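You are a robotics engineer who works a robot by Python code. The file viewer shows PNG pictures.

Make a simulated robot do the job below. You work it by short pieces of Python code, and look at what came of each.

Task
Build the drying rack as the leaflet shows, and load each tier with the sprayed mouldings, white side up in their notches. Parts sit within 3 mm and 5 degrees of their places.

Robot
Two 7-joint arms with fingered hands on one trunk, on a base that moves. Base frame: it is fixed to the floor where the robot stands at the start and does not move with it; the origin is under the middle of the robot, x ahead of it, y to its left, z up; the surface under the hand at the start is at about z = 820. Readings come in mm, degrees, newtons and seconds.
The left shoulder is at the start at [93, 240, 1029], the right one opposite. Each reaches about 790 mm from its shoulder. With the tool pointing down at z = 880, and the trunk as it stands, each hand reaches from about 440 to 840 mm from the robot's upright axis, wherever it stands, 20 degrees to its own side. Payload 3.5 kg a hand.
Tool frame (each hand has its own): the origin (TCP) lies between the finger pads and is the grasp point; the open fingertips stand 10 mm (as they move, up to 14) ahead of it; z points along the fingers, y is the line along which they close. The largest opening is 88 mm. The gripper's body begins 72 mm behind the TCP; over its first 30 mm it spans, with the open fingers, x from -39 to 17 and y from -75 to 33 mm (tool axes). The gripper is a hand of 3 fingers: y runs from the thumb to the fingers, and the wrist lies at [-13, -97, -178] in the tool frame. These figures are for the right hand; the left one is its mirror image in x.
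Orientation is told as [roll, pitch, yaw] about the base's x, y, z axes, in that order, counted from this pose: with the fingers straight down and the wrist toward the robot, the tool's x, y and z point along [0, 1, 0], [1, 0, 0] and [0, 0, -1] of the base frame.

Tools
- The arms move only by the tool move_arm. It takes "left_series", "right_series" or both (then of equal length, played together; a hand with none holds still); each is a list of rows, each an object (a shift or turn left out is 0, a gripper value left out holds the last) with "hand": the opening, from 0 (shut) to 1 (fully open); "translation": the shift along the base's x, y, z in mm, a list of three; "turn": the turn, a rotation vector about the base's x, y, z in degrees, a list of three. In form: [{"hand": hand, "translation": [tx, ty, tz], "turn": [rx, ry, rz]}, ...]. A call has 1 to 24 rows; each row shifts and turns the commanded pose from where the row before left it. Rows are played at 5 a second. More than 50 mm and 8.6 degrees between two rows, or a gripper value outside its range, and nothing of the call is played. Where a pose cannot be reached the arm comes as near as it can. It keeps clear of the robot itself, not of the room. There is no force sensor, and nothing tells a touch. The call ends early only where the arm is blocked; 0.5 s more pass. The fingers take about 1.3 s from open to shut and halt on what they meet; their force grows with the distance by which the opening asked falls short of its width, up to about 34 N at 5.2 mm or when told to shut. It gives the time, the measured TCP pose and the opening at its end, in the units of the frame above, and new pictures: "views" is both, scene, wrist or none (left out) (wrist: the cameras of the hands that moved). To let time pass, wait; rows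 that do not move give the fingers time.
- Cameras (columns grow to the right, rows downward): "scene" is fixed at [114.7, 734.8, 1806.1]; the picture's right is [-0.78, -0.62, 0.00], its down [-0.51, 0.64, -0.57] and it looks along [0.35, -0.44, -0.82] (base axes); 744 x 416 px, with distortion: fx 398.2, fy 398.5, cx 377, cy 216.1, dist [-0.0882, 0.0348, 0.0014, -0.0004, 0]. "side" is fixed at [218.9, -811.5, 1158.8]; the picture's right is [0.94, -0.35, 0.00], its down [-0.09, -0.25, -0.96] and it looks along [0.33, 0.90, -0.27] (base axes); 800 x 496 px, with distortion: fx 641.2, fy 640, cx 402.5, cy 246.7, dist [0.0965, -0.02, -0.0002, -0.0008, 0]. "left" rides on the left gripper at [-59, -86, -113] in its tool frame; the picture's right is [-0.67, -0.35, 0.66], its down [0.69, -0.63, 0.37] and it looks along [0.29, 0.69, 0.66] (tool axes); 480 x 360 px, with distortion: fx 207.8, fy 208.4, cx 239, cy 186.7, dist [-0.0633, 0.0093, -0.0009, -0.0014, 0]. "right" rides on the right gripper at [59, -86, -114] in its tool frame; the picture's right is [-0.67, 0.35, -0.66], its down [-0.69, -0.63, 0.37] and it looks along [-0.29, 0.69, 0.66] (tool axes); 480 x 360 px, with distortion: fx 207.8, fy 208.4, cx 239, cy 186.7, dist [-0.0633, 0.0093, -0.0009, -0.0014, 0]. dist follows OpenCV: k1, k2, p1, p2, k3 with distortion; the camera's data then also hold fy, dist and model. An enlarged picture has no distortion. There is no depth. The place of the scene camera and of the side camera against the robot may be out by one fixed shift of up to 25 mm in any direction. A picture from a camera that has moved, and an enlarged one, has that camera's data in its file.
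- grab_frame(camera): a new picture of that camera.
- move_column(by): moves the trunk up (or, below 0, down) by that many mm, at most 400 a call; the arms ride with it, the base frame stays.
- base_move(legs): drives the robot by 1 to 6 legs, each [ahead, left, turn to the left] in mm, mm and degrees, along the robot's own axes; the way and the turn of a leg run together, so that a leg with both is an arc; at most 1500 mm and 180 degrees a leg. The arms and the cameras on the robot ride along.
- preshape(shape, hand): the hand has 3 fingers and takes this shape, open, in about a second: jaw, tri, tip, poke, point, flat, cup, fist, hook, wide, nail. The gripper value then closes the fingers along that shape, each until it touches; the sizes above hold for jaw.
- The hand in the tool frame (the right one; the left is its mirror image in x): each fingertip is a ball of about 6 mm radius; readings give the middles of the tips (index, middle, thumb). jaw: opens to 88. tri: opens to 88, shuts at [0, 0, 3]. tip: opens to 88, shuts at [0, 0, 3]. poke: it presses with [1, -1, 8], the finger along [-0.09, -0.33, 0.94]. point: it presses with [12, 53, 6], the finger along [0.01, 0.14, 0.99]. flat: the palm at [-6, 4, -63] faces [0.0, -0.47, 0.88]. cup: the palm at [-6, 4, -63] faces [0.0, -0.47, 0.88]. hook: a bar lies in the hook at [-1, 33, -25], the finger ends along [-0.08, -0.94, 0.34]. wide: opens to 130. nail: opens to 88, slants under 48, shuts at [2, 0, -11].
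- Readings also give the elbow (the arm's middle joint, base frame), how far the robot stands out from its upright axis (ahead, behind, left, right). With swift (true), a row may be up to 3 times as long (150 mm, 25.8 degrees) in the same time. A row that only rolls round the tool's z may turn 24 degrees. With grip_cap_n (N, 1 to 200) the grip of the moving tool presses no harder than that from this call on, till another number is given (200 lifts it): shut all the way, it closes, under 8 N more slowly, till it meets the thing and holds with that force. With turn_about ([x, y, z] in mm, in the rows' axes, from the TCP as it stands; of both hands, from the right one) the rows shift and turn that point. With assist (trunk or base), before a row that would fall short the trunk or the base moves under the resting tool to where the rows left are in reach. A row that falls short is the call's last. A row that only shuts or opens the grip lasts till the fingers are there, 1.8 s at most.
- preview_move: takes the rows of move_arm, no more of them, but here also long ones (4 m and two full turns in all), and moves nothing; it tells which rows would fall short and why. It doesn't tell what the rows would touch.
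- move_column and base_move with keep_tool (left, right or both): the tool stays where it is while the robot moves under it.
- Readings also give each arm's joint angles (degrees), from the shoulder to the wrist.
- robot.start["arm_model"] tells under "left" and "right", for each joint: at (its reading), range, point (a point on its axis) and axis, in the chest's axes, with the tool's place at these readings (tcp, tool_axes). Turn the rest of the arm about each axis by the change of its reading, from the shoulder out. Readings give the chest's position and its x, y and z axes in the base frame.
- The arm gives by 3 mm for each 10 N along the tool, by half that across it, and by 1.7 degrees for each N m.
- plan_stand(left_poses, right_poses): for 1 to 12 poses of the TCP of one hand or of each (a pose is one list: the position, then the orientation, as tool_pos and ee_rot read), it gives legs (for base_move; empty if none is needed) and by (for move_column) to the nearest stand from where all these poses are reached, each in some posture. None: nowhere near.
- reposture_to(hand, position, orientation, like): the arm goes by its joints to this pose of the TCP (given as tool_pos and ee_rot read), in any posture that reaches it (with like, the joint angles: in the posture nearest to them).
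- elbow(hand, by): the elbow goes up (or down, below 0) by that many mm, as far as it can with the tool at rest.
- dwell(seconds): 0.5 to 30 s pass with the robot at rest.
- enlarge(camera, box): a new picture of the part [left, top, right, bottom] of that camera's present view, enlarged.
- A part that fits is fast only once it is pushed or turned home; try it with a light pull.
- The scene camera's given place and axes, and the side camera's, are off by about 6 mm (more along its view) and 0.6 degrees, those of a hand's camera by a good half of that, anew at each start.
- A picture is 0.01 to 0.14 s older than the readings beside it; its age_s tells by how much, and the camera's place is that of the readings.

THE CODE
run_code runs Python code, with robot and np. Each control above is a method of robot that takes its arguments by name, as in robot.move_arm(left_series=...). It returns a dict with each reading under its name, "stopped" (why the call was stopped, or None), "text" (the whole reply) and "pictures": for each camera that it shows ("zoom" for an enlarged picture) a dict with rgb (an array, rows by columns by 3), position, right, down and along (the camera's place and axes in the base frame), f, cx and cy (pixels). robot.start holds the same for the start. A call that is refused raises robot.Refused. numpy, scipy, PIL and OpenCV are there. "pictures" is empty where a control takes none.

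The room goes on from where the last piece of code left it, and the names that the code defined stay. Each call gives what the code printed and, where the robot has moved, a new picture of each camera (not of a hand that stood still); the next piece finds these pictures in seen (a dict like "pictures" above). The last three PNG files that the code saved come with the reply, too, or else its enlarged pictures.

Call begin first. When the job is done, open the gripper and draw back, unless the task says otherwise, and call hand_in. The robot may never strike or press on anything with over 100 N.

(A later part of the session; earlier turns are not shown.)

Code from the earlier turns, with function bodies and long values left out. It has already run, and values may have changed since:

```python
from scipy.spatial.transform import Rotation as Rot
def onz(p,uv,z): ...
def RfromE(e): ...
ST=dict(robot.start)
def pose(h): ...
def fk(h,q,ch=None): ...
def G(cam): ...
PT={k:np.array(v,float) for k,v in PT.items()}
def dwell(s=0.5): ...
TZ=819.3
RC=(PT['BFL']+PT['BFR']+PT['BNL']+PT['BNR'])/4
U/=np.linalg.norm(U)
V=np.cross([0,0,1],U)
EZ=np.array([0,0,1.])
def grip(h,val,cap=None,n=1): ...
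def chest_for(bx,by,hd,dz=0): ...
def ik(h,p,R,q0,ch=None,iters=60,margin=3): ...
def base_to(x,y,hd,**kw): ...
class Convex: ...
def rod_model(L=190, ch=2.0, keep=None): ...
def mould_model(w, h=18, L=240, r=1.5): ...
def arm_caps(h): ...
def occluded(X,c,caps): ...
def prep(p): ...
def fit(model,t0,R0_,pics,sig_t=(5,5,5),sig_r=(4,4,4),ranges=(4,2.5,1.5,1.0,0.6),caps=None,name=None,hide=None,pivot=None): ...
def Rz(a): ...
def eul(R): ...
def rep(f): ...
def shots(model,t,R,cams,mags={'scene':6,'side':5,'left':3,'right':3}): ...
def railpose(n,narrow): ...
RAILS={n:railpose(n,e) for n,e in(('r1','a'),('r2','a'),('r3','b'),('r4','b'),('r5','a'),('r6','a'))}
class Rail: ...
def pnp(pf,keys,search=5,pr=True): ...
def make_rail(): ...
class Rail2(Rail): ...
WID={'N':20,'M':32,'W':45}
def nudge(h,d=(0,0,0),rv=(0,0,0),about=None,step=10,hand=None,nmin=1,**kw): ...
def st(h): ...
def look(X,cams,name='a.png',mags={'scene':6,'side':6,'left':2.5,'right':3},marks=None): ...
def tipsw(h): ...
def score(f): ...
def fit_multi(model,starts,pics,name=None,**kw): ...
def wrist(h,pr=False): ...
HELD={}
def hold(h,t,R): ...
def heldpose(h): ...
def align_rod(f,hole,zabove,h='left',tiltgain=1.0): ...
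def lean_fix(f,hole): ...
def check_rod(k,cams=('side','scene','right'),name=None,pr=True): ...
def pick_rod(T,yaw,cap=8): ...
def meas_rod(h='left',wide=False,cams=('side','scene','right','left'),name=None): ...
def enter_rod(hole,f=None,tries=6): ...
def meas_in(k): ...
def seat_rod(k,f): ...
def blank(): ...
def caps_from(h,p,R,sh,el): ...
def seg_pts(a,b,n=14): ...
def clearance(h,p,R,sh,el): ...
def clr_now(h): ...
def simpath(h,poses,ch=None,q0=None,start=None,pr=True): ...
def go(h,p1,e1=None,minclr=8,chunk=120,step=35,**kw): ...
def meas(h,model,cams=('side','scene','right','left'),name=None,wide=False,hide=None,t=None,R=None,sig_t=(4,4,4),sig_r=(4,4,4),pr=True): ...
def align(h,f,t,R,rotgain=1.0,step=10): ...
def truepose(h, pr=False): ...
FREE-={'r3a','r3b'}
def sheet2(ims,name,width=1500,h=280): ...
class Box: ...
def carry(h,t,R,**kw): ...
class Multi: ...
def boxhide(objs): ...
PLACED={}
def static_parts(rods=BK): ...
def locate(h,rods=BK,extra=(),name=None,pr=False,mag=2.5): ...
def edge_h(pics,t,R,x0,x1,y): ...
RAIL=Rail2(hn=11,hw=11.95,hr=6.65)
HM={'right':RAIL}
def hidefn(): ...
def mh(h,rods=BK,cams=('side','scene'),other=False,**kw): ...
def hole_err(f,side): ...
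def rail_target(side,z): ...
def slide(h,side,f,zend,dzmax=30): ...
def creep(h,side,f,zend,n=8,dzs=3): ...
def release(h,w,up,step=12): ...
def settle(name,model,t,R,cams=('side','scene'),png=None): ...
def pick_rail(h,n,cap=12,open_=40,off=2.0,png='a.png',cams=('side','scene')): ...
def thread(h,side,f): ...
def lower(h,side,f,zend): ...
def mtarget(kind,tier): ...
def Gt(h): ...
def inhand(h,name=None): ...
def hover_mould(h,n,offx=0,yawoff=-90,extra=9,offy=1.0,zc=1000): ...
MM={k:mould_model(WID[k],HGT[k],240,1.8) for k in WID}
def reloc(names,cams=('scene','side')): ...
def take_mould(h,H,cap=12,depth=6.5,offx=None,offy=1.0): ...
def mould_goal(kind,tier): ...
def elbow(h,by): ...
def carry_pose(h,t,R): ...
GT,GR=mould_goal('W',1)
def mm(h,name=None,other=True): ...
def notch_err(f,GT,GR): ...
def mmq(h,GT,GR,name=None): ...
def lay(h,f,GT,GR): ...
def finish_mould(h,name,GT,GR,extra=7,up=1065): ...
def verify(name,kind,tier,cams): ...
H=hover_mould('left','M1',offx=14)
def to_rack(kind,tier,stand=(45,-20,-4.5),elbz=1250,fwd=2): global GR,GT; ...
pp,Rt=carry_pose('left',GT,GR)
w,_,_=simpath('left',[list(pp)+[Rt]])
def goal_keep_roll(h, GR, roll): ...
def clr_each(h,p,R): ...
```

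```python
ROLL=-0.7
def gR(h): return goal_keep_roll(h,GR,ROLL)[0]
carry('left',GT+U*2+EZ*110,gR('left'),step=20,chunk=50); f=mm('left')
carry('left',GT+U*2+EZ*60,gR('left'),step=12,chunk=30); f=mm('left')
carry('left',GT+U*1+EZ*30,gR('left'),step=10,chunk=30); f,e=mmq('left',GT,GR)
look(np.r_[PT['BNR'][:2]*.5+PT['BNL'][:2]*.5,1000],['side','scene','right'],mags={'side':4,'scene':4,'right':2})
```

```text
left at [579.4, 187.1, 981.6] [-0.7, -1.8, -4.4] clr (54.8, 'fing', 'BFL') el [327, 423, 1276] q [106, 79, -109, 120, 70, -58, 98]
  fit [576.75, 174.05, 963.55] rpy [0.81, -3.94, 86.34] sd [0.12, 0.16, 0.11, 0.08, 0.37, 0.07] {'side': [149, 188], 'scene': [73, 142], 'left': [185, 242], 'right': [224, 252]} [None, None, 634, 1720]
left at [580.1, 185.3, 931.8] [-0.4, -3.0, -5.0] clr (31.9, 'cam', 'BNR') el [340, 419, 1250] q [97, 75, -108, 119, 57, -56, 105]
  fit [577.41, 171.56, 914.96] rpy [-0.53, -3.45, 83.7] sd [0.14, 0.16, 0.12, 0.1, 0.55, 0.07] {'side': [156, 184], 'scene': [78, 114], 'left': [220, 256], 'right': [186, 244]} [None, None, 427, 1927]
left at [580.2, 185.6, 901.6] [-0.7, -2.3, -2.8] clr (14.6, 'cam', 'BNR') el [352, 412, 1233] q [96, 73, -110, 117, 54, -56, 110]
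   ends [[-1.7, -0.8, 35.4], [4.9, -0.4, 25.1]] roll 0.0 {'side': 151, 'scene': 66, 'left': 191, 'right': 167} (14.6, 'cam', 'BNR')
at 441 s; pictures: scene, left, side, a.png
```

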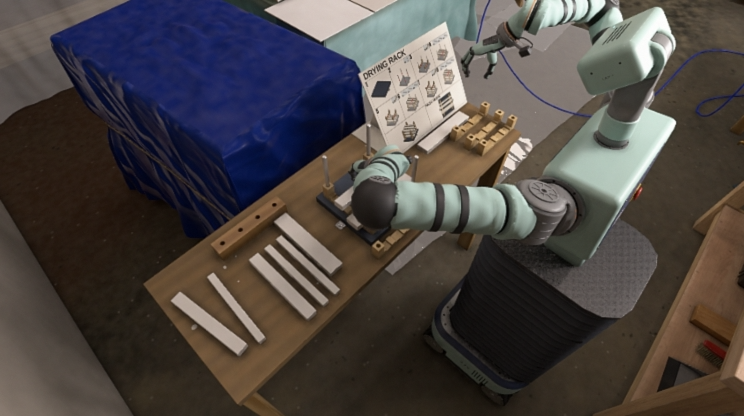

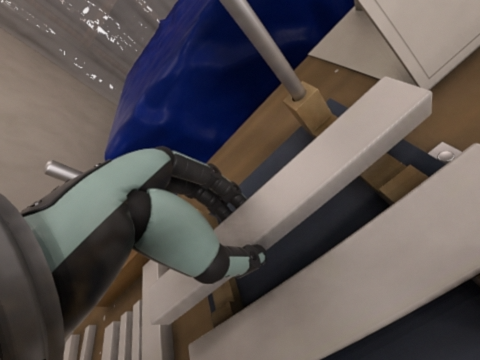

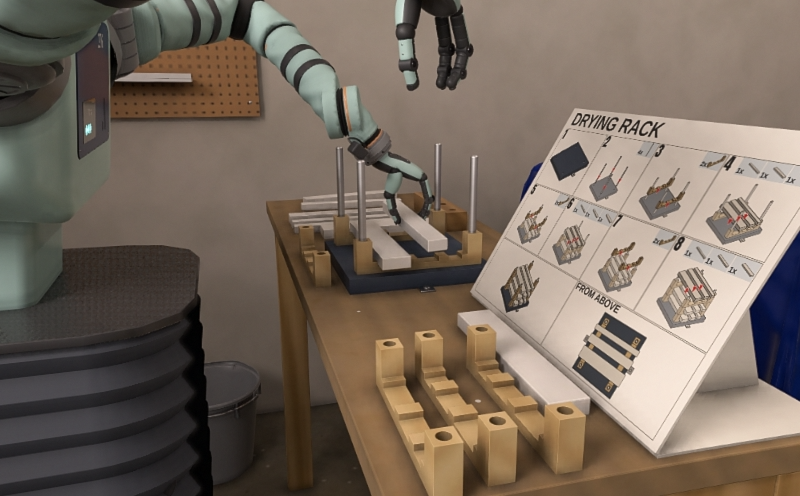

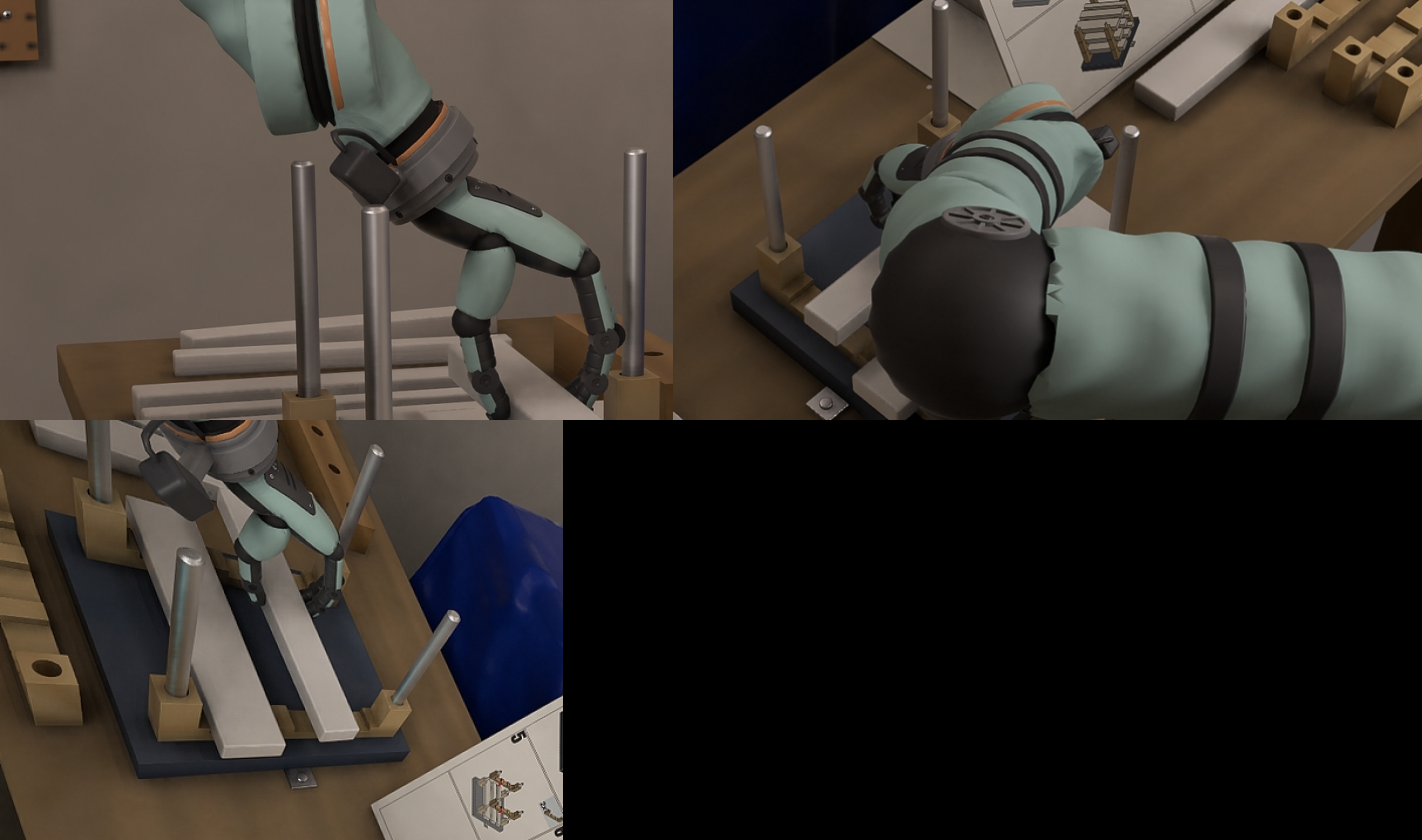

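```python
def watch(h,n=6,dt=0.7):
    for i in range(n):
        dwell(dt); t,R=heldpose(h); m=HM[h]; pics=shots(m,t,R,[Gt(h),'side'])
        f=fit_multi(m,[(t,R),(t,Rz(2)@R),(t,Rz(-2)@R)],pics,sig_t=(2,2,2),sig_r=(1,2,3),hide=hidefn()); hold(h,f['t'],f['R'])
        print(ST['time_s'],eul(f['R']).round(2).tolist(),f['t'].round(1),ST[h+'_gripper_width'],ST[h+'_fingertips'],score(f))
watch('left'); blank()
```

```text
441.4 [-2.19, -2.09, 87.33] [580.1 170.9 882.6] 27.5 [[-7.8, 19.4, 2.5], [7.9, 19.2, 2.9], [-0.9, -20.6, 1.5]] 219
442.1 [-2.35, -2.1, 87.33] [579.8 171.3 882.8] 27.5 [[-7.8, 19.4, 2.5], [7.9, 19.2, 2.9], [-0.9, -20.6, 1.5]] 233
442.8 [-2.33, -2.07, 87.32] [580.  171.2 882.7] 27.5 [[-7.8, 19.4, 2.5], [7.9, 19.2, 2.9], [-0.9, -20.6, 1.5]] 230
443.5 [-3.33, -2.69, 88.18] [580.4 171.8 882.1] 25.3 [[-7.0, 18.6, 2.8], [7.9, 19.2, 2.9], [-0.7, -21.2, 3.1]] 220
444.2 [-2.24, -2.25, 86.81] [580.6 169.6 880.7] 24.9 [[-7.0, 18.6, 2.8], [7.6, 19.2, 3.3], [0.2, -20.2, 3.6]] 260
444.9 [-2.19, -2.18, 86.77] [580.6 169.7 880.8] 24.9 [[-7.0, 18.6, 2.8], [7.6, 19.2, 3.3], [0.2, -20.2, 3.6]] 267
at 445 s; pictures: scene, side, a.png
```

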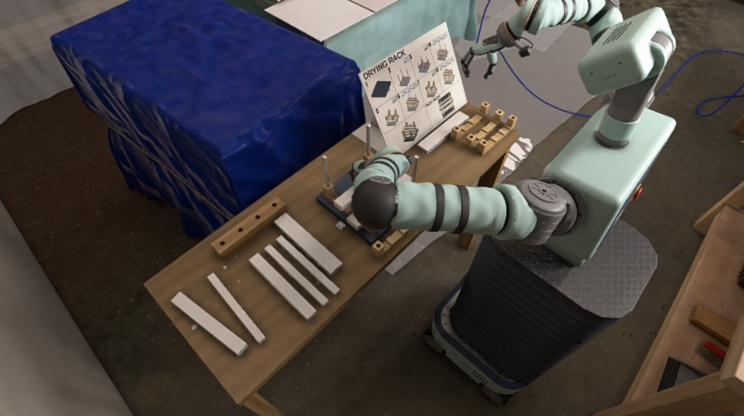

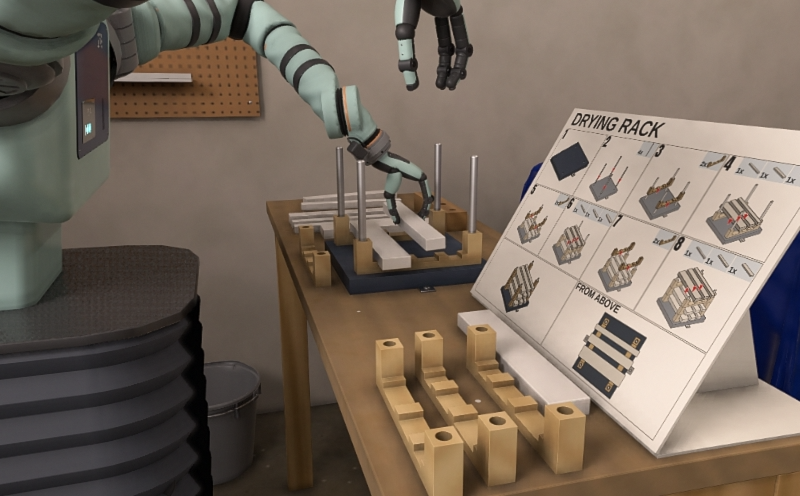

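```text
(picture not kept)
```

```python
def mmq(h,GT,GR,name=None,wide=True):
    cs=['side','scene',locate(h),locate('left' if h=='right' else 'right')]; cs=[G(c) if isinstance(c,str) else c for c in cs]; cs=[c for c in cs if c.get('n',1)>0]
    t,R=heldpose(h); m=HM[h]; pics=shots(m,t,R,cs)
    f=fit_multi(m,[(t,R),(t,Rz(1.8)@R),(t,Rz(-1.8)@R)],pics,sig_t=(3,3,3),sig_r=(2,2,2),hide=hidefn(),name=name); hold(h,f['t'],f['R']); e=notch_err(f,GT,GR)
    print('   ends',e.round(1).tolist(),'roll %.1f'%eul(f['R'])[0],{k:v[0] for k,v in f['st'].items()},clr_now(h),ST[h+'_gripper_width']); return f,e
def lay(h,GT,GR,level=True,nmax=16):
    f,e=mmq(h,GT,GR); stuck=0
    for i in range(nmax):
        zs=e[:,2]; lat=e[:,0]
        if zs.max()<1.0 and abs(e[0,1])<1.2: return f,e
        # allowed descent
        room=[]
        for z,l in zip(zs,lat):
            if z<5.8 or (abs(l)<0.8 and z<11.5): room.append(99)
            else: room.append(z-9.5)
        dz=min(min(room),5 if zs.min()<12 else 20,max(zs.mean(),0)+0.4)
        if zs.min()<1.0: dz=min(dz if dz<0 else dz*0.6,3.0) if zs.max()>1.8 else dz
        if zs.max()<1.0: dz=-0.3
        dz=max(dz,-2.5)
        yaw=np.degrees((lat[0]-lat[1])/170)*0.85; rv=EZ*np.clip(yaw,-3,3)
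        rv=rv-f['R'][:,0]*np.clip(eul(f['R'])[0],-2,2)*(0.7 if zs.min()>7.5 else 0.3)
        if level: rv=rv-f['R'][:,1]*np.clip(eul(f['R'])[1],-1.5,1.5)*0.7
        d=-U*lat.mean()*0.85-V*e[0,1]*0.8-EZ*dz; p,_=pose(h); Q=Rot.from_rotvec(rv,degrees=True).as_matrix()
        pn=f['t']+d+Q@(p-f['t']); c=clearance(h,pn,Q@pose(h)[1],fk(h,ST[h+'_joint angles'])[2][1],np.array(ST[h+'_elbow'])); assert c[0]>5,c
        r=nudge(h,pn-p,rv,step=5); assert not r.get('stopped'); z0=zs.mean(); f,e=mmq(h,GT,GR)
        stuck=stuck+(dz-(z0-e[:,2].mean())) if dz>0 else 0
        if stuck>6: raise RuntimeError('does not go down')
    raise RuntimeError('not laid')
f,e=lay('left',GT,GR,level=False)
look(GT,['side','right'],mags={'side':5,'right':3})
```

```text
ends [[-0.4, 0.2, 33.2], [2.6, 0.4, 26.2]] roll 0.4 {'side': 158, 'scene': 66, 'left': 226, 'right': 181} (14.9, 'cam', 'BNR') 24.9
   ends [[0.0, 0.5, 15.0], [0.9, 0.7, 8.7]] roll -2.0 {'side': 142, 'scene': 48, 'left': 235, 'right': 199} (14.0, 'cam', 'BNR') 24.9
   ends [[-1.5, 0.1, 17.2], [-0.7, 0.3, 9.9]] roll 0.5 {'side': 157, 'scene': 45, 'left': 238, 'right': 191} (13.7, 'cam', 'BNR') 24.9
   ends [[-0.6, -0.9, 11.5], [0.5, -0.7, 3.4]] roll -1.6 {'side': 7, 'scene': 39, 'left': 239, 'right': 178} (12.2, 'cam', 'BNR') 24.9
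   ends [[1.3, -0.7, 9.5], [0.7, -0.5, 1.5]] roll -2.1 {'side': 54, 'scene': 66, 'left': 231, 'right': 180} (13.4, 'cam', 'BNR') 24.9
   ends [[-1.0, 0.9, 9.5], [-0.8, 1.0, 2.5]] roll 0.5 {'side': 148, 'scene': 45, 'left': 229, 'right': 188} (15.0, 'cam', 'BNR') 24.9
   ends [[-0.5, 0.1, 9.8], [0.1, 0.3, 2.3]] roll -0.3 {'side': 104, 'scene': 68, 'left': 194, 'right': 179} (13.3, 'cam', 'BNR') 24.9
   ends [[0.1, -0.3, 2.4], [0.3, -0.3, 0.3]] roll 0.6 {'side': 147, 'scene': 37, 'left': 207, 'right': 168} (13.5, 'cam', 'BNR') 24.9
   ends [[-0.3, -0.4, 0.9], [0.2, -0.3, 0.3]] roll -0.0 {'side': 74, 'scene': 37, 'left': 224, 'right': 179} (14.4, 'cam', 'BNR') 24.9
at 451 s; pictures: scene, left, side, a.png
```

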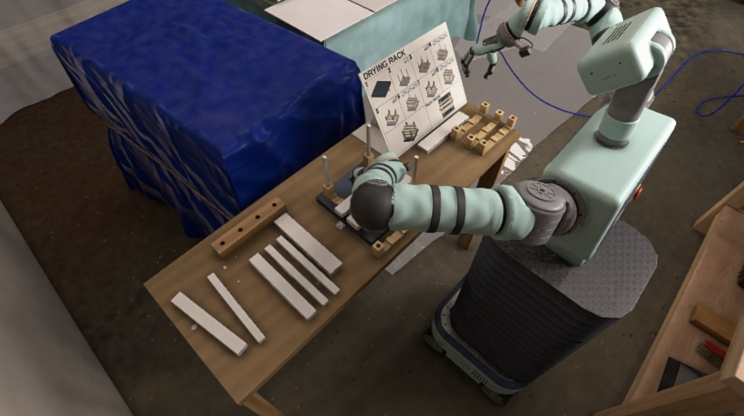

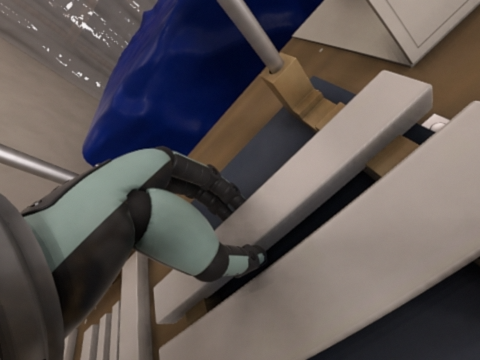

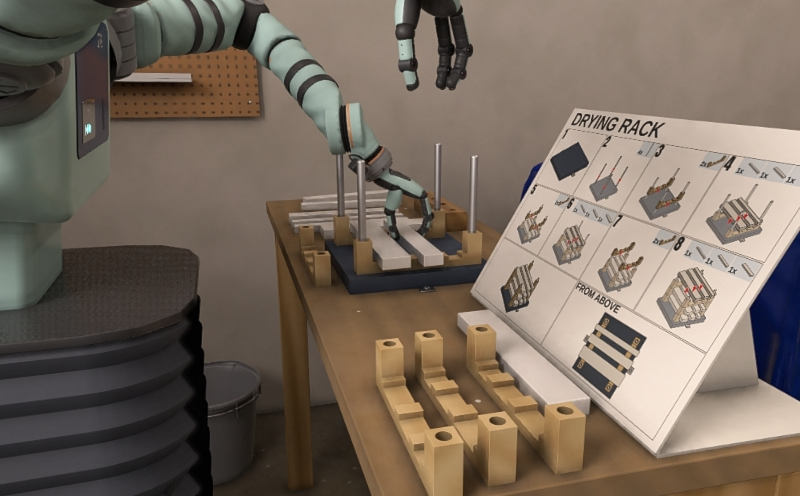

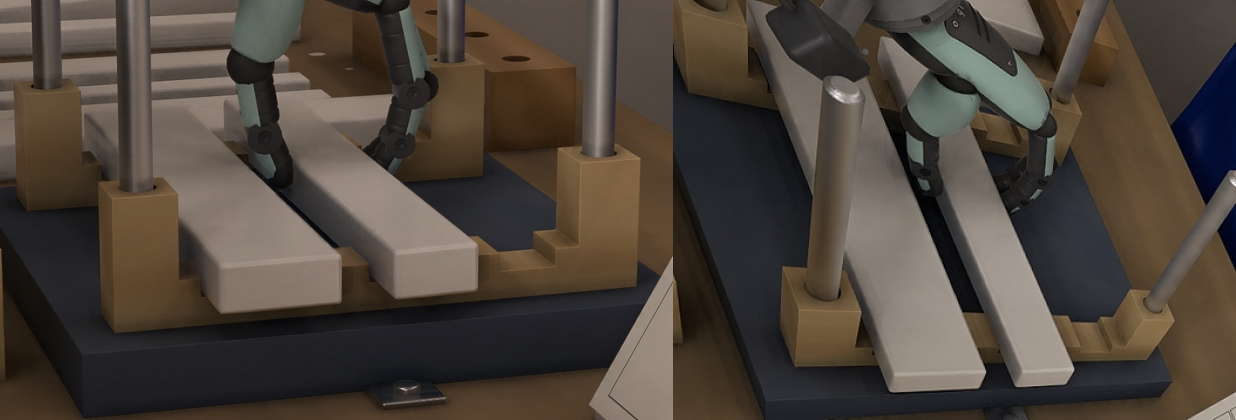

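```python
def finish_mould(h,name,GT,GR,extra=5.5,up=1065):
    k=name[0]; oy=float(np.clip(HELD[h][0][1],-3,0)); grip(h,(WID[k]+extra)/88); HM.pop(h,None); p,R=pose(h); print('open',ST[h+'_gripper_width'],ST[h+'_fingertips'],round(oy,1))
    nudge(h,R[:,1]*oy*0.6); nudge(h,[0,0,20],step=4); go(h,[p[0],p[1],up],step=20,chunk=60); PLACED[name]=(MM[k],GT,GR)
finish_mould('left','M@1',GT,GR)
go('left',[560,350,1075],[0,0,-60])
cs=('side','scene',locate('right'),locate('left')); verify('W@1','W',1,cs); verify('M@1','M',1,cs)
if ST['left_elbow'][2]>1230: elbow('left',float(1190-ST['left_elbow'][2]))
base_to(105,340,-4.5)
H=hover_mould('left','N3',offx=0); st('left')
```

```text
open 35.3 [[-7.1, 24.2, 2.9], [8.8, 25.8, 4.4], [0.3, -26.2, 3.2]] -2.2
left at [579.5, 186.7, 1066.1] [-0.9, -0.6, -4.5] clr (93.9, 'fing', 'BFL') el [303, 430, 1305] q [115, 83, -104, 118, 91, -65, 86]
left at [560.1, 350.5, 1072.4] [-0.1, -0.3, -60.0] clr (117.2, 'fing', 'BFL') el [235, 483, 1274] q [97, 99, -93, 90, 157, -72, -36]
  fit [519.01, 176.67, 854.19] rpy [0.82, 0.18, 85.53] sd [0.07, 0.09, 0.1, 0.07, 0.34, 0.03] {'side': [99, 133], 'scene': [109, 114], 'right': [203, 232], 'left': [168, 210]} [None, None, 1695, 1548]
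W@1 error (fwd,left,up) [-0.32, -0.3, -0.13] deg [-0.12, 0.83, -0.01]
  fit [575.27, 172.1, 854.13] rpy [1.12, 0.19, 85.9] sd [0.08, 0.11, 0.09, 0.07, 0.4, 0.04] {'side': [132, 169], 'scene': [122, 128], 'right': [260, 278], 'left': [202, 248]} [None, None, 1695, 1548]
M@1 error (fwd,left,up) [-0.37, -0.49, -0.19] deg [-0.11, 1.14, 0.36]
elbow [243.6, 493.8, 1194.8] [48, 93, -28, 89, 147, -87, -19] [560.5, 349.7, 1073.8]
base [106.9, 341.9, -4.8] L [620.1, 709.9, 1073.6] R [524.9, 190.0, 1130.9]
left at [611.0, 656.2, 1074.6] [0.3, 0.0, -97.3] clr (257.9, 'upper', 'table') el [364, 820, 1172] q [62, 79, -34, 81, 162, -117, -30]
left at [613.2, 657.5, 860.4] [-0.4, -0.1, -97.3] clr (129.1, 'fore', 'table') el [354, 804, 1061] q [40, 64, -31, 76, 138, -100, -53]
  fit [615.02, 660.13, 820.25] rpy [0.0, -0.04, -7.27] sd [0.22, 0.11, 0.21, 0.2, 0.15, 0.09] {'left': [230, 243]} [None]
  seen minus map [2.5 2.2 0.9] pnp minus reading [-1.3 -1.2 -0.4]
left [613.3, 657.4, 860.4] [-0.4, -0.1, -97.3] w 29.6 tips [[-7.1, 20.9, 3.1], [7.6, 20.5, 2.1], [-0.1, -20.7, 1.9]] q [40, 64, -31, 76, 138, -100, -53] el [353.5, 803.6, 1060.9]
at 472 s; pictures: scene, right, left, side, a.png
```

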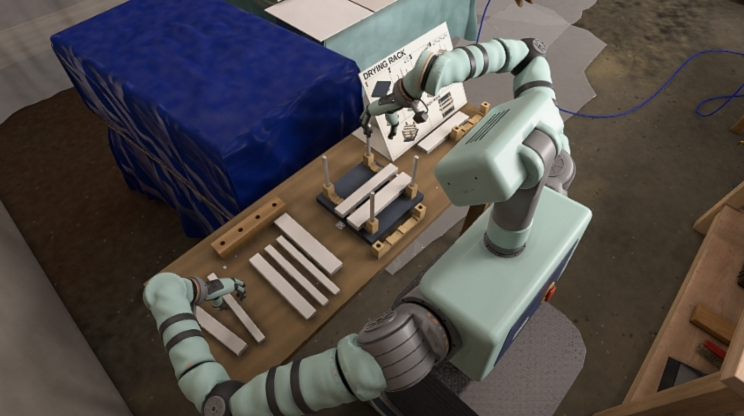

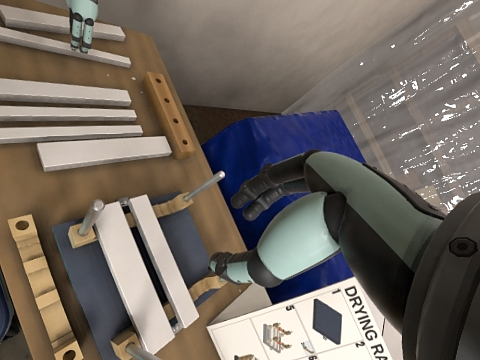

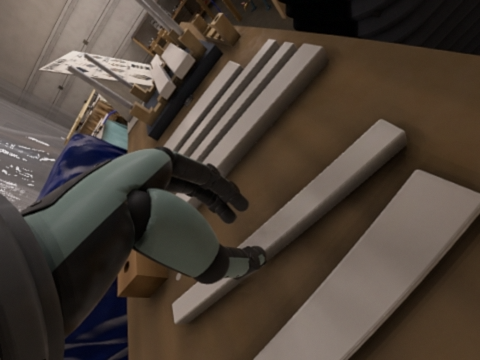

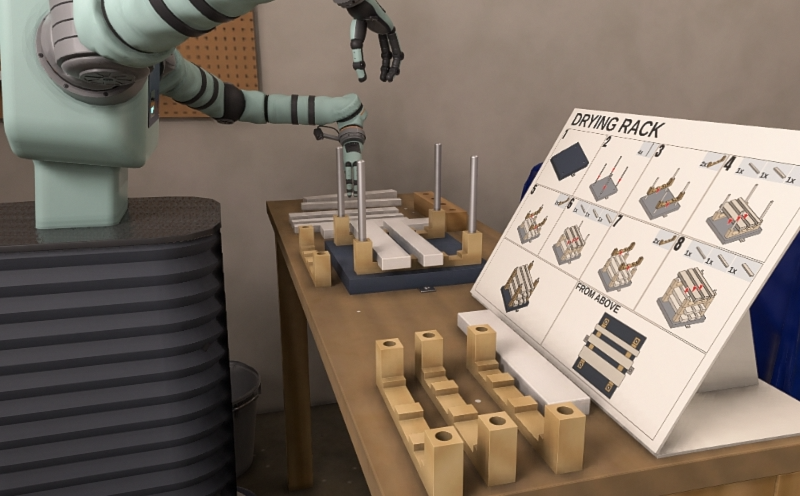

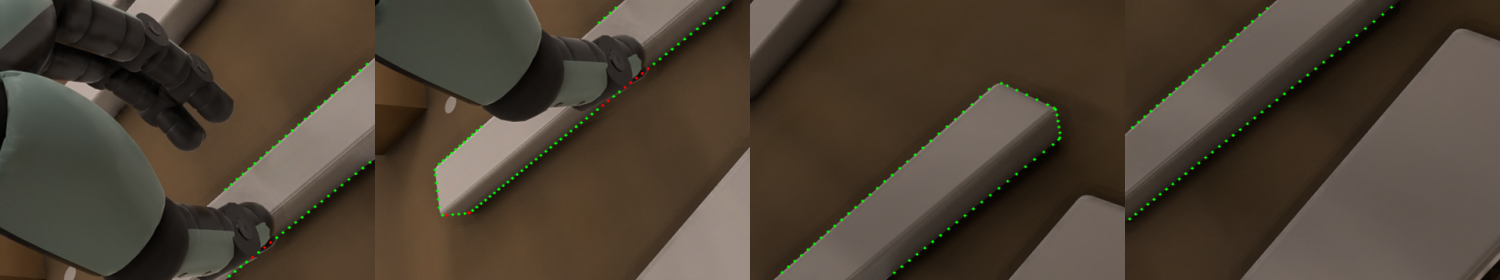

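```python
f=take_mould('left',H,cap=8,depth=5.3)
to_rack('N',1,stand=(50,-50,-4.5),elbz=1290); blank()
```

```text
fit [615.01, 660.12, 820.24] rpy [0.0, -0.05, -7.27] sd [0.22, 0.1, 0.2, 0.2, 0.15, 0.09] {'left': [230, 243]} [None]
  seen minus map [2.5 2.1 0.9]
left [613.7, 658.6, 833.2] [-0.4, -0.1, -97.3] w 29.6 tips [[-7.1, 20.9, 3.1], [7.6, 20.5, 2.1], [-0.1, -20.7, 1.9]] q [39, 61, -31, 73, 135, -99, -57] el [357.7, 797.1, 1046.5]
left [613.7, 658.7, 833.4] [-0.4, -0.1, -97.3] w 17.1 tips [[-7.6, 14.3, 3.0], [8.2, 13.2, 2.7], [0.4, -15.7, 1.5]] q [39, 61, -31, 73, 135, -99, -57] el [357.7, 797.1, 1046.5]
  fit [615.63, 660.85, 871.06] rpy [0.78, -0.37, -6.65] sd [0.35, 0.25, 0.23, 1.59, 0.3, 0.15] {'left': [181, 183]} [None]
  in hand [ 2.  -2.1 13.1] tips in part frame [[-9.9, -15.4, 10.2], [6.2, -15.2, 10.6], [-1.3, 13.8, 11.4]]
left at [612.7, 658.6, 1063.9] [-0.4, -0.1, -97.3] clr (255.8, 'upper', 'table') el [366, 821, 1170] q [61, 78, -34, 80, 161, -118, -31]
left at [606.6, 571.6, 1064.9] [0.7, 0.2, -8.0] clr (290.0, 'cam', 'BNL') el [349, 828, 1205] q [68, 85, -44, 124, 98, -90, 81]
base [49.1, -48.2, -4.7] L [552.0, 182.5, 1064.0] R [469.5, -198.5, 1131.1]
left at [621.6, 166.9, 1059.7] [-0.3, -0.8, -4.8] clr (94.5, 'fing', 'BFR') el [343, 406, 1181] q [72, 74, -48, 109, 93, -92, 80]
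elbow [322.6, 392.6, 1290.4] [111, 80, -100, 110, 93, -64, 78] [619.3, 165.5, 1061.3]
  fit [617.06, 166.64, 1047.99] rpy [-0.52, 0.99, 85.16] sd [0.23, 0.35, 0.23, 0.26, 1.51, 0.16] {'left': [181, 181]} [None]
  in hand [ 1.1 -2.6 13.3] tips in part frame [[-9.3, -16.1, 10.6], [6.5, -15.2, 10.8], [-1.3, 12.5, 10.6]]
   [622, 168, 868] -4 err 0 marg 34 clr 28 cam BNR [88, 68, -104, 103, 58, -50, 96] el [368, 372, 1198]
at 490 s; pictures: scene, right, left, side, b.png, a.png
```

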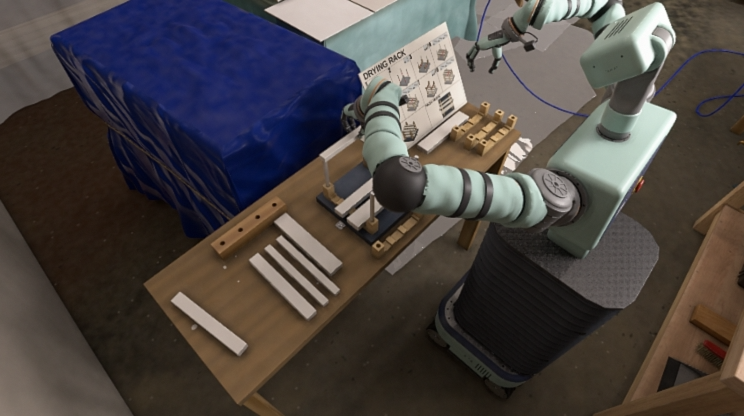

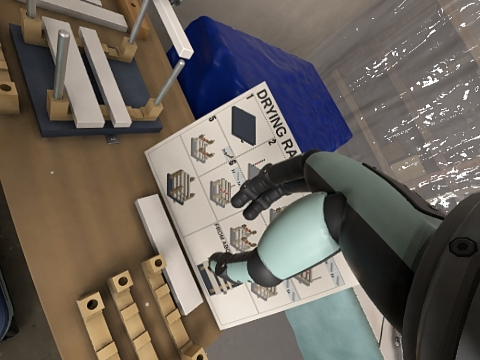

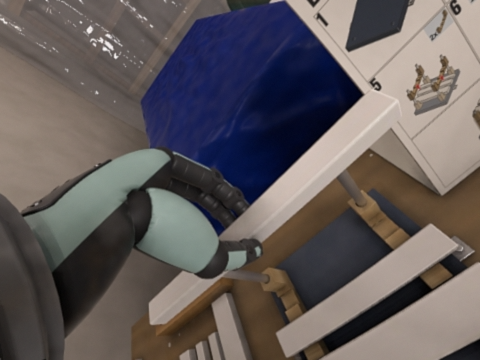

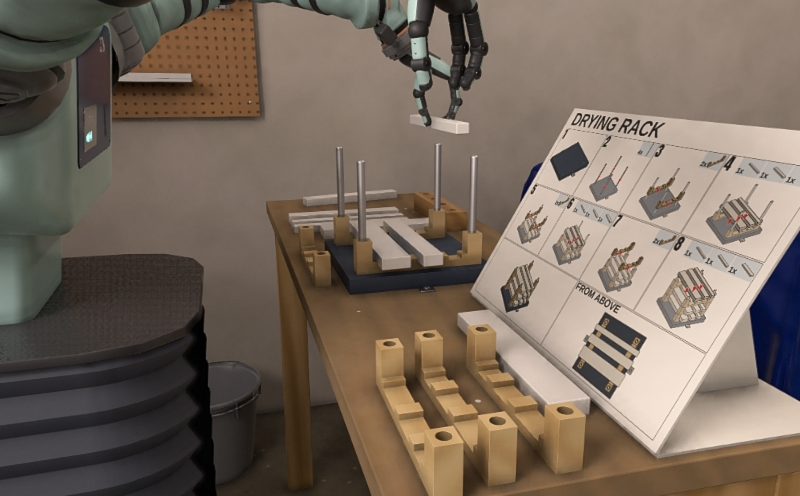

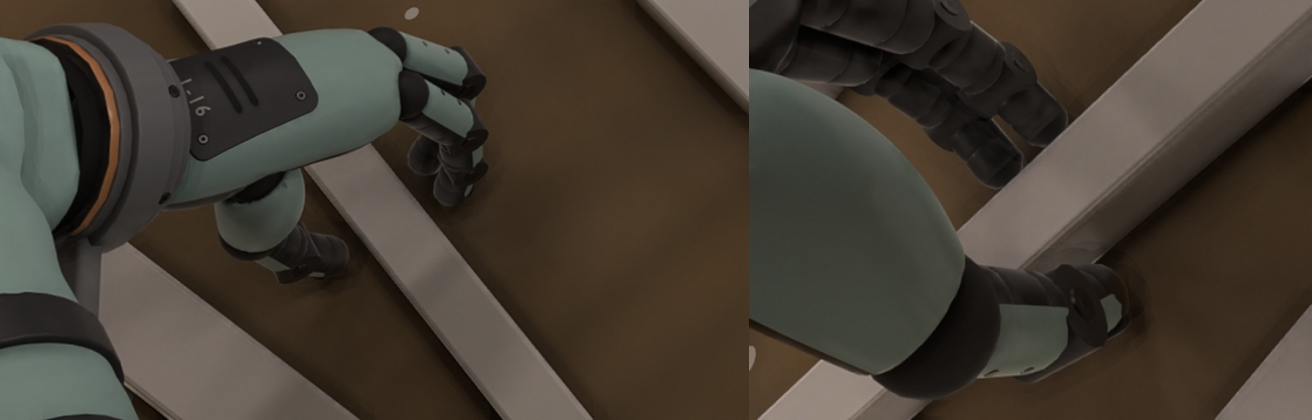

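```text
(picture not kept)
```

```python
carry('left',GT-U*4+EZ*105,GR,step=20,chunk=50); f,e=mmq('left',GT,GR)
carry('left',GT-U*1+EZ*30,GR,step=12,chunk=40)
f,e=lay('left',GT,GR)
look(GT,['side','right'],mags={'side':5,'right':3})
```

```text
left at [618.9, 169.0, 973.4] [0.4, -0.6, -4.3] clr (60.2, 'fing', 'BFL') el [341, 388, 1257] q [100, 76, -102, 110, 76, -57, 87]
   ends [[-3.2, 0.5, 104.5], [-4.1, 0.5, 105.6]] roll 2.3 {'side': 131, 'scene': 83, 'left': 142, 'right': 95} (60.2, 'fing', 'BFL') 17.1
left at [622.0, 167.8, 897.2] [0.9, -2.3, -3.9] clr (25.3, 'cam', 'BNR') el [360, 378, 1216] q [88, 70, -101, 107, 58, -53, 98]
   ends [[2.7, 0.1, 26.6], [-1.5, 0.1, 29.5]] roll -1.4 {'side': 138, 'scene': 125, 'left': 147, 'right': 196} (25.3, 'cam', 'BNR') 16.1
   ends [[-1.0, -0.5, 10.5], [-0.3, -0.5, 12.3]] roll 0.4 {'side': 131, 'scene': 125, 'left': 137, 'right': 85} (24.1, 'cam', 'BNR') 16.1
   ends [[1.5, 0.5, 11.0], [0.3, 0.5, 10.7]] roll -4.4 {'side': 80, 'scene': 152, 'left': 171, 'right': 186} (25.4, 'cam', 'BNR') 16.1
   ends [[-0.1, -0.8, 9.1], [-0.1, -0.8, 8.9]] roll -3.7 {'side': 73, 'scene': 150, 'left': 165, 'right': 182} (27.6, 'cam', 'BNR') 16.1
   ends [[0.2, 0.7, 4.0], [0.0, 0.7, 4.3]] roll 2.5 {'side': 125, 'scene': 133, 'left': 181, 'right': 91} (32.9, 'cam', 'BNR') 16.1
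   ends [[-0.3, -0.1, -0.3], [-0.1, -0.1, 0.0]] roll 0.2 {'side': 67, 'scene': 127, 'left': 144, 'right': 91} (30.3, 'cam', 'BNR') 16.1
at 498 s; pictures: scene, left, side, a.png
```

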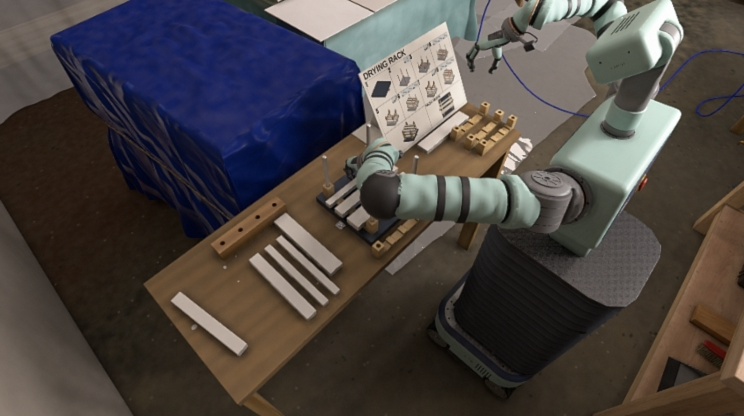

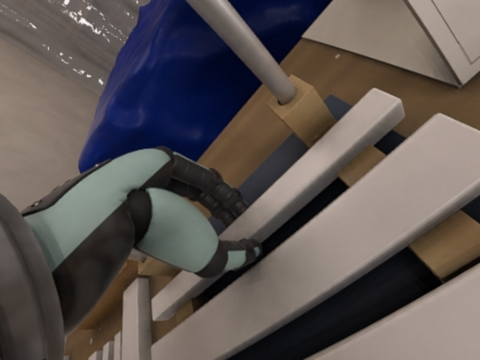

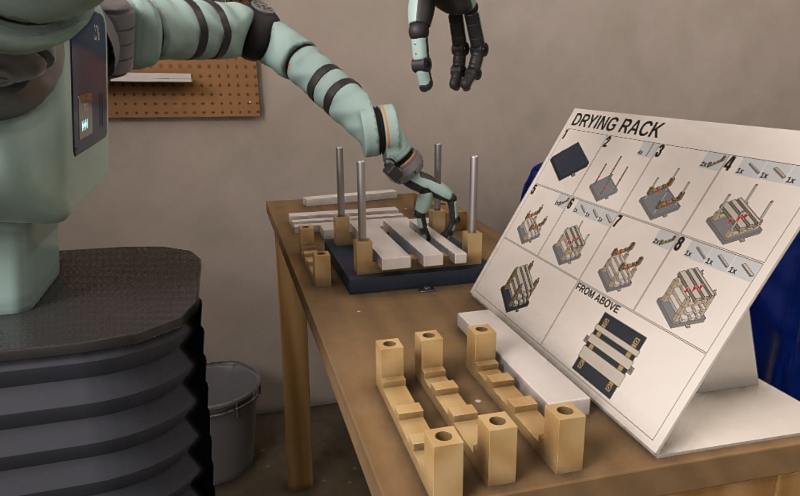

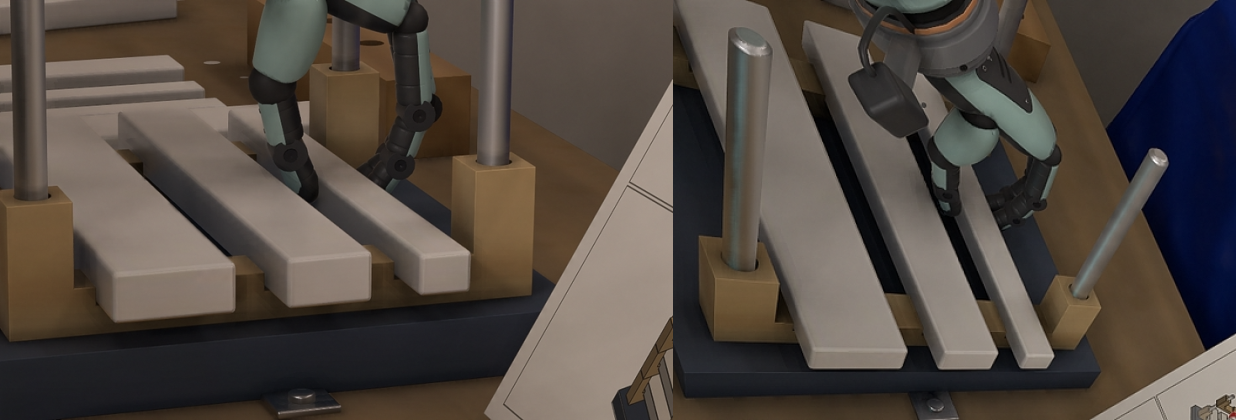

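```python
finish_mould('left','N@1',GT,GR,extra=5)
go('left',[520,380,1100],[0,0,-50])
def verify_tier(tier,cs=None):
    cs=cs or [c for c in(G('side'),G('scene'),locate('right'),locate('left')) if c.get('n',1)>0]
    for k in'WMN': verify(k+'@%d'%tier,k,tier,cs)
verify_tier(1)
look(RC+[0,0,40],['side','scene'],mags={'side':4,'scene':5})
for b in((10,-300,-4.5),(10,-230,-4.5),(30,-330,-4.5)):
    ch=chest_for(*b); print(b); q0=[90,60,-60,120,95,-100,110]
    q,e,_=ik('left',np.array([441,-302,1060.]),RfromE([0,0,-4.5]),q0,ch); simpath('left',[[441,-302,830,0,0,-4.5]],ch,q0=q)
print('shelf',onz(G('scene'),[[744,172],[652,199],[666,186],[640,400],[744,330]],800).round())
```

```text
open 23.4 [[-7.0, 17.0, 3.2], [7.3, 18.1, 2.5], [-0.4, -19.2, 2.7]] -3.0
left at [621.2, 168.0, 1064.4] [1.9, 0.1, -2.5] clr (96.7, 'fing', 'BFL') el [328, 384, 1294] q [112, 78, -100, 108, 94, -68, 81]
left at [519.1, 380.7, 1098.2] [0.3, -0.1, -50.0] clr (138.0, 'fing', 'BNL') el [177, 465, 1272] q [100, 112, -93, 94, 155, -75, -29]
  fit [518.95, 176.65, 854.24] rpy [0.88, 0.15, 85.55] sd [0.08, 0.09, 0.11, 0.08, 0.37, 0.03] {'side': [98, 133], 'scene': [86, 90], 'right': [205, 240], 'left': [189, 225]} [None, None, 2200, 2141]
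W@1 error (fwd,left,up) [-0.38, -0.34, -0.08] deg [-0.08, 0.89, 0.0]
  fit [574.73, 172.05, 854.23] rpy [1.2, 0.13, 85.87] sd [0.09, 0.11, 0.09, 0.07, 0.44, 0.04] {'side': [128, 167], 'scene': [103, 114], 'right': [272, 289], 'left': [220, 258]} [None, None, 2200, 2141]
M@1 error (fwd,left,up) [-0.91, -0.58, -0.1] deg [-0.04, 1.21, 0.33]
  fit [619.16, 168.73, 854.31] rpy [0.24, 0.06, 86.19] sd [0.16, 0.12, 0.11, 0.09, 0.88, 0.04] {'side': [90, 115], 'scene': [115, 118], 'right': [134, 165], 'left': [229, 259]} [None, None, 2200, 2141]
N@1 error (fwd,left,up) [-0.36, -0.44, -0.01] deg [-0.05, 0.24, 0.65]
(10, -300, -4.5)
   [441, -302, 830] -4 err 0 marg 20 clr 93 fing leaflet [73, 35, -87, 114, 61, -102, 135] el [375, -5, 1079]
(10, -230, -4.5)
   [441, -302, 830] -4 err 0 marg 31 clr 93 fing leaflet [79, 23, -89, 103, 65, -102, 137] el [385, -8, 1087]
(30, -330, -4.5)
   [441, -302, 830] -4 err 0 marg 12 clr 91 upper BNR [71, 40, -88, 122, 59, -104, 137] el [386, -6, 1078]
shelf [[-370. -783.  800.]
 [-137. -433.  800.]
 [-160. -523.  800.]
 [-301.  213.  800.]
 [-474. -141.  800.]]
at 507 s; pictures: scene, left, side, a.png
```

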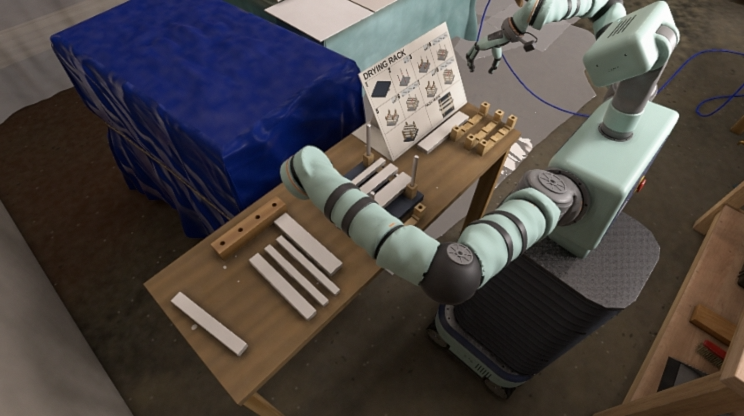

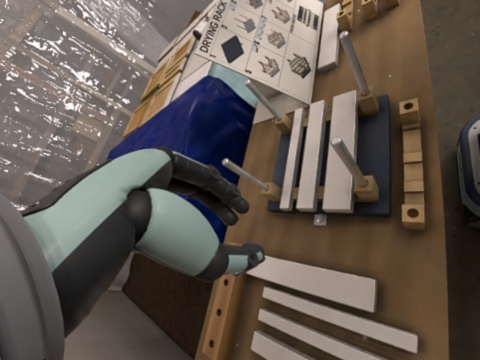

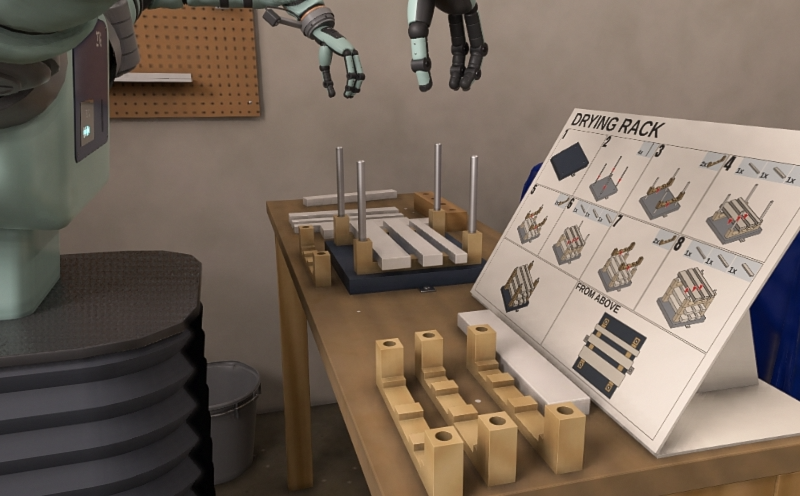

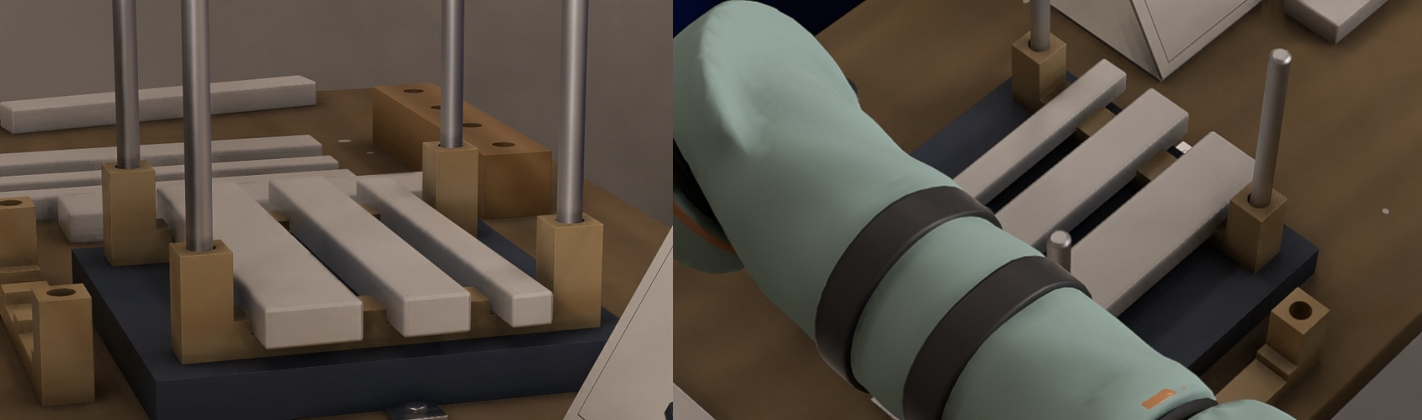

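```python
def pick_rail(h,n,cap=10,open_=36,off=1.5,du=0,zt=None):
    t,R=RAILS[n]; yaw=(eul(R)[2]+180)%180-90; Rt=RfromE([0,0,yaw]); tg=t+Rt[:,1]*off+R[:,0]*du
    go(h,[tg[0],tg[1],min(pose(h)[0][2],1080)],Rt,hand=open_/88); go(h,[tg[0],tg[1],TZ+42],Rt); dwell(0.5)
    others=[(RAIL,)+RAILS[k] for k in RAILS if k!=n and k+'a' in FREE]
    f=meas(None,RAIL,cams=(Gt(h),),t=t,R=R,sig_t=(1.5,1.5,1.5),sig_r=(.2,.2,.6),hide=boxhide(others)); d=np.clip(f['t']-t,-3.5,3.5); print('  seen minus map',d.round(1))
    tg=tg+d*0.85; tg[2]=TZ+d[2]*0.85+(zt or 10.3); p,Ra=pose(h); rv=Rot.from_matrix(Rt@Ra.T).as_rotvec(degrees=True)
    nudge(h,[tg[0]-p[0],tg[1]-p[1],-6],rv*0.7); nudge(h,[0,0,tg[2]-p[2]+6],step=5); st(h)
    f=meas(None,RAIL,cams=(Gt(h),),t=t+d,R=R,sig_t=(1.5,1.5,1.5),sig_r=(.2,.2,.6),hide=boxhide(others)); dz=pose(h)[0][2]-f['t'][2]; print('  TCP above rail bottom',round(dz,1))
    if dz>11.3: nudge(h,[0,0,-min(dz-10.5,2.5)])
    look(t+[0,0,15],['side',h],'b.png',mags={'side':5,h:3})
    grip(h,0,cap=cap); dwell(0.5); st(h); assert 15<ST[h+'_gripper_width']<26
    hold(h,f['t'],f['R']); HM[h]=RAIL; FREE.difference_update({n+'a',n+'b'})
    nudge(h,[0,0,60],step=7); return inhand(h,'a.png')
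go('left',[520,200,1100],[0,0,-10])
if ST['left_elbow'][2]>1270: elbow('left',float(1250-ST['left_elbow'][2]))
go('right',[470,-200,1190],[0,0,10])
base_to(25,-220,-4.5)
f=pick_rail('left','r5')
```

```text
left at [520.2, 196.8, 1101.2] [-0.4, -0.1, -9.9] clr (126.3, 'thumb', 'BNL') el [236, 448, 1287] q [106, 99, -86, 128, 102, -72, 73]
elbow [246.2, 449.7, 1259.5] [79, 97, -55, 128, 104, -80, 74] [521.3, 198.1, 1100.9]
right at [467.4, -200.3, 1190.4] [-0.2, 0.1, 10.2] clr (254.8, 'fing', 'leaflet') el [275, -495, 1309] q [110, 71, -64, 122, 119, -99, 95]
base [24.2, -218.0, -4.8] L [497.4, 22.3, 1101.4] R [443.6, -376.4, 1189.4]
left at [442.4, -299.1, 1078.7] [0.1, -0.4, -4.7] clr (213.8, 'fing', 'leaflet') el [398, 5, 1285] q [112, 34, -77, 113, 107, -112, 140]
left at [442.6, -301.1, 860.1] [-0.2, 0.3, -4.2] clr (104.3, 'fing', 'leaflet') el [407, -15, 1129] q [87, 22, -92, 107, 73, -103, 144]
  fit [441.87, -302.25, 820.3] rpy [-0.07, -0.09, 85.53] sd [0.08, 0.05, 0.11, 0.09, 0.11, 0.07] {'left': [412, 450]} [None]
  seen minus map [ 0.3 -0.5  1. ]
left [444.5, -303.3, 831.0] [-0.1, 0.3, -4.2] w 35.4 tips [[-7.0, 22.9, 3.7], [7.4, 23.8, 2.2], [0.1, -25.2, 1.8]] q [84, 21, -94, 104, 68, -101, 143] el [403.2, -18.0, 1109.4]
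  fit [443.09, -303.34, 819.43] rpy [-0.09, -0.14, 85.58] sd [0.1, 0.06, 0.1, 0.08, 0.13, 0.08] {'left': [332, 364]} [None]
  TCP above rail bottom 11.6
left [443.9, -302.4, 829.6] [-0.1, 0.3, -4.2] w 19.6 tips [[-7.6, 16.0, 3.3], [7.1, 15.1, 2.8], [0.3, -17.0, 1.4]] q [84, 21, -94, 104, 68, -101, 143] el [402.5, -18.6, 1107.4]
  fit [439.65, -301.73, 879.19] rpy [-0.42, 0.24, 85.69] sd [0.09, 0.06, 0.1, 0.09, 0.17, 0.07] {'left': [313, 361]} [None]
  in hand [-0.  -1.7 10.4] tips in part frame [[-7.5, -17.8, 6.9], [7.2, -16.9, 7.4], [0.3, 15.2, 9.2]]
at 529 s; pictures: scene, right, left, side, b.png, a.png
```

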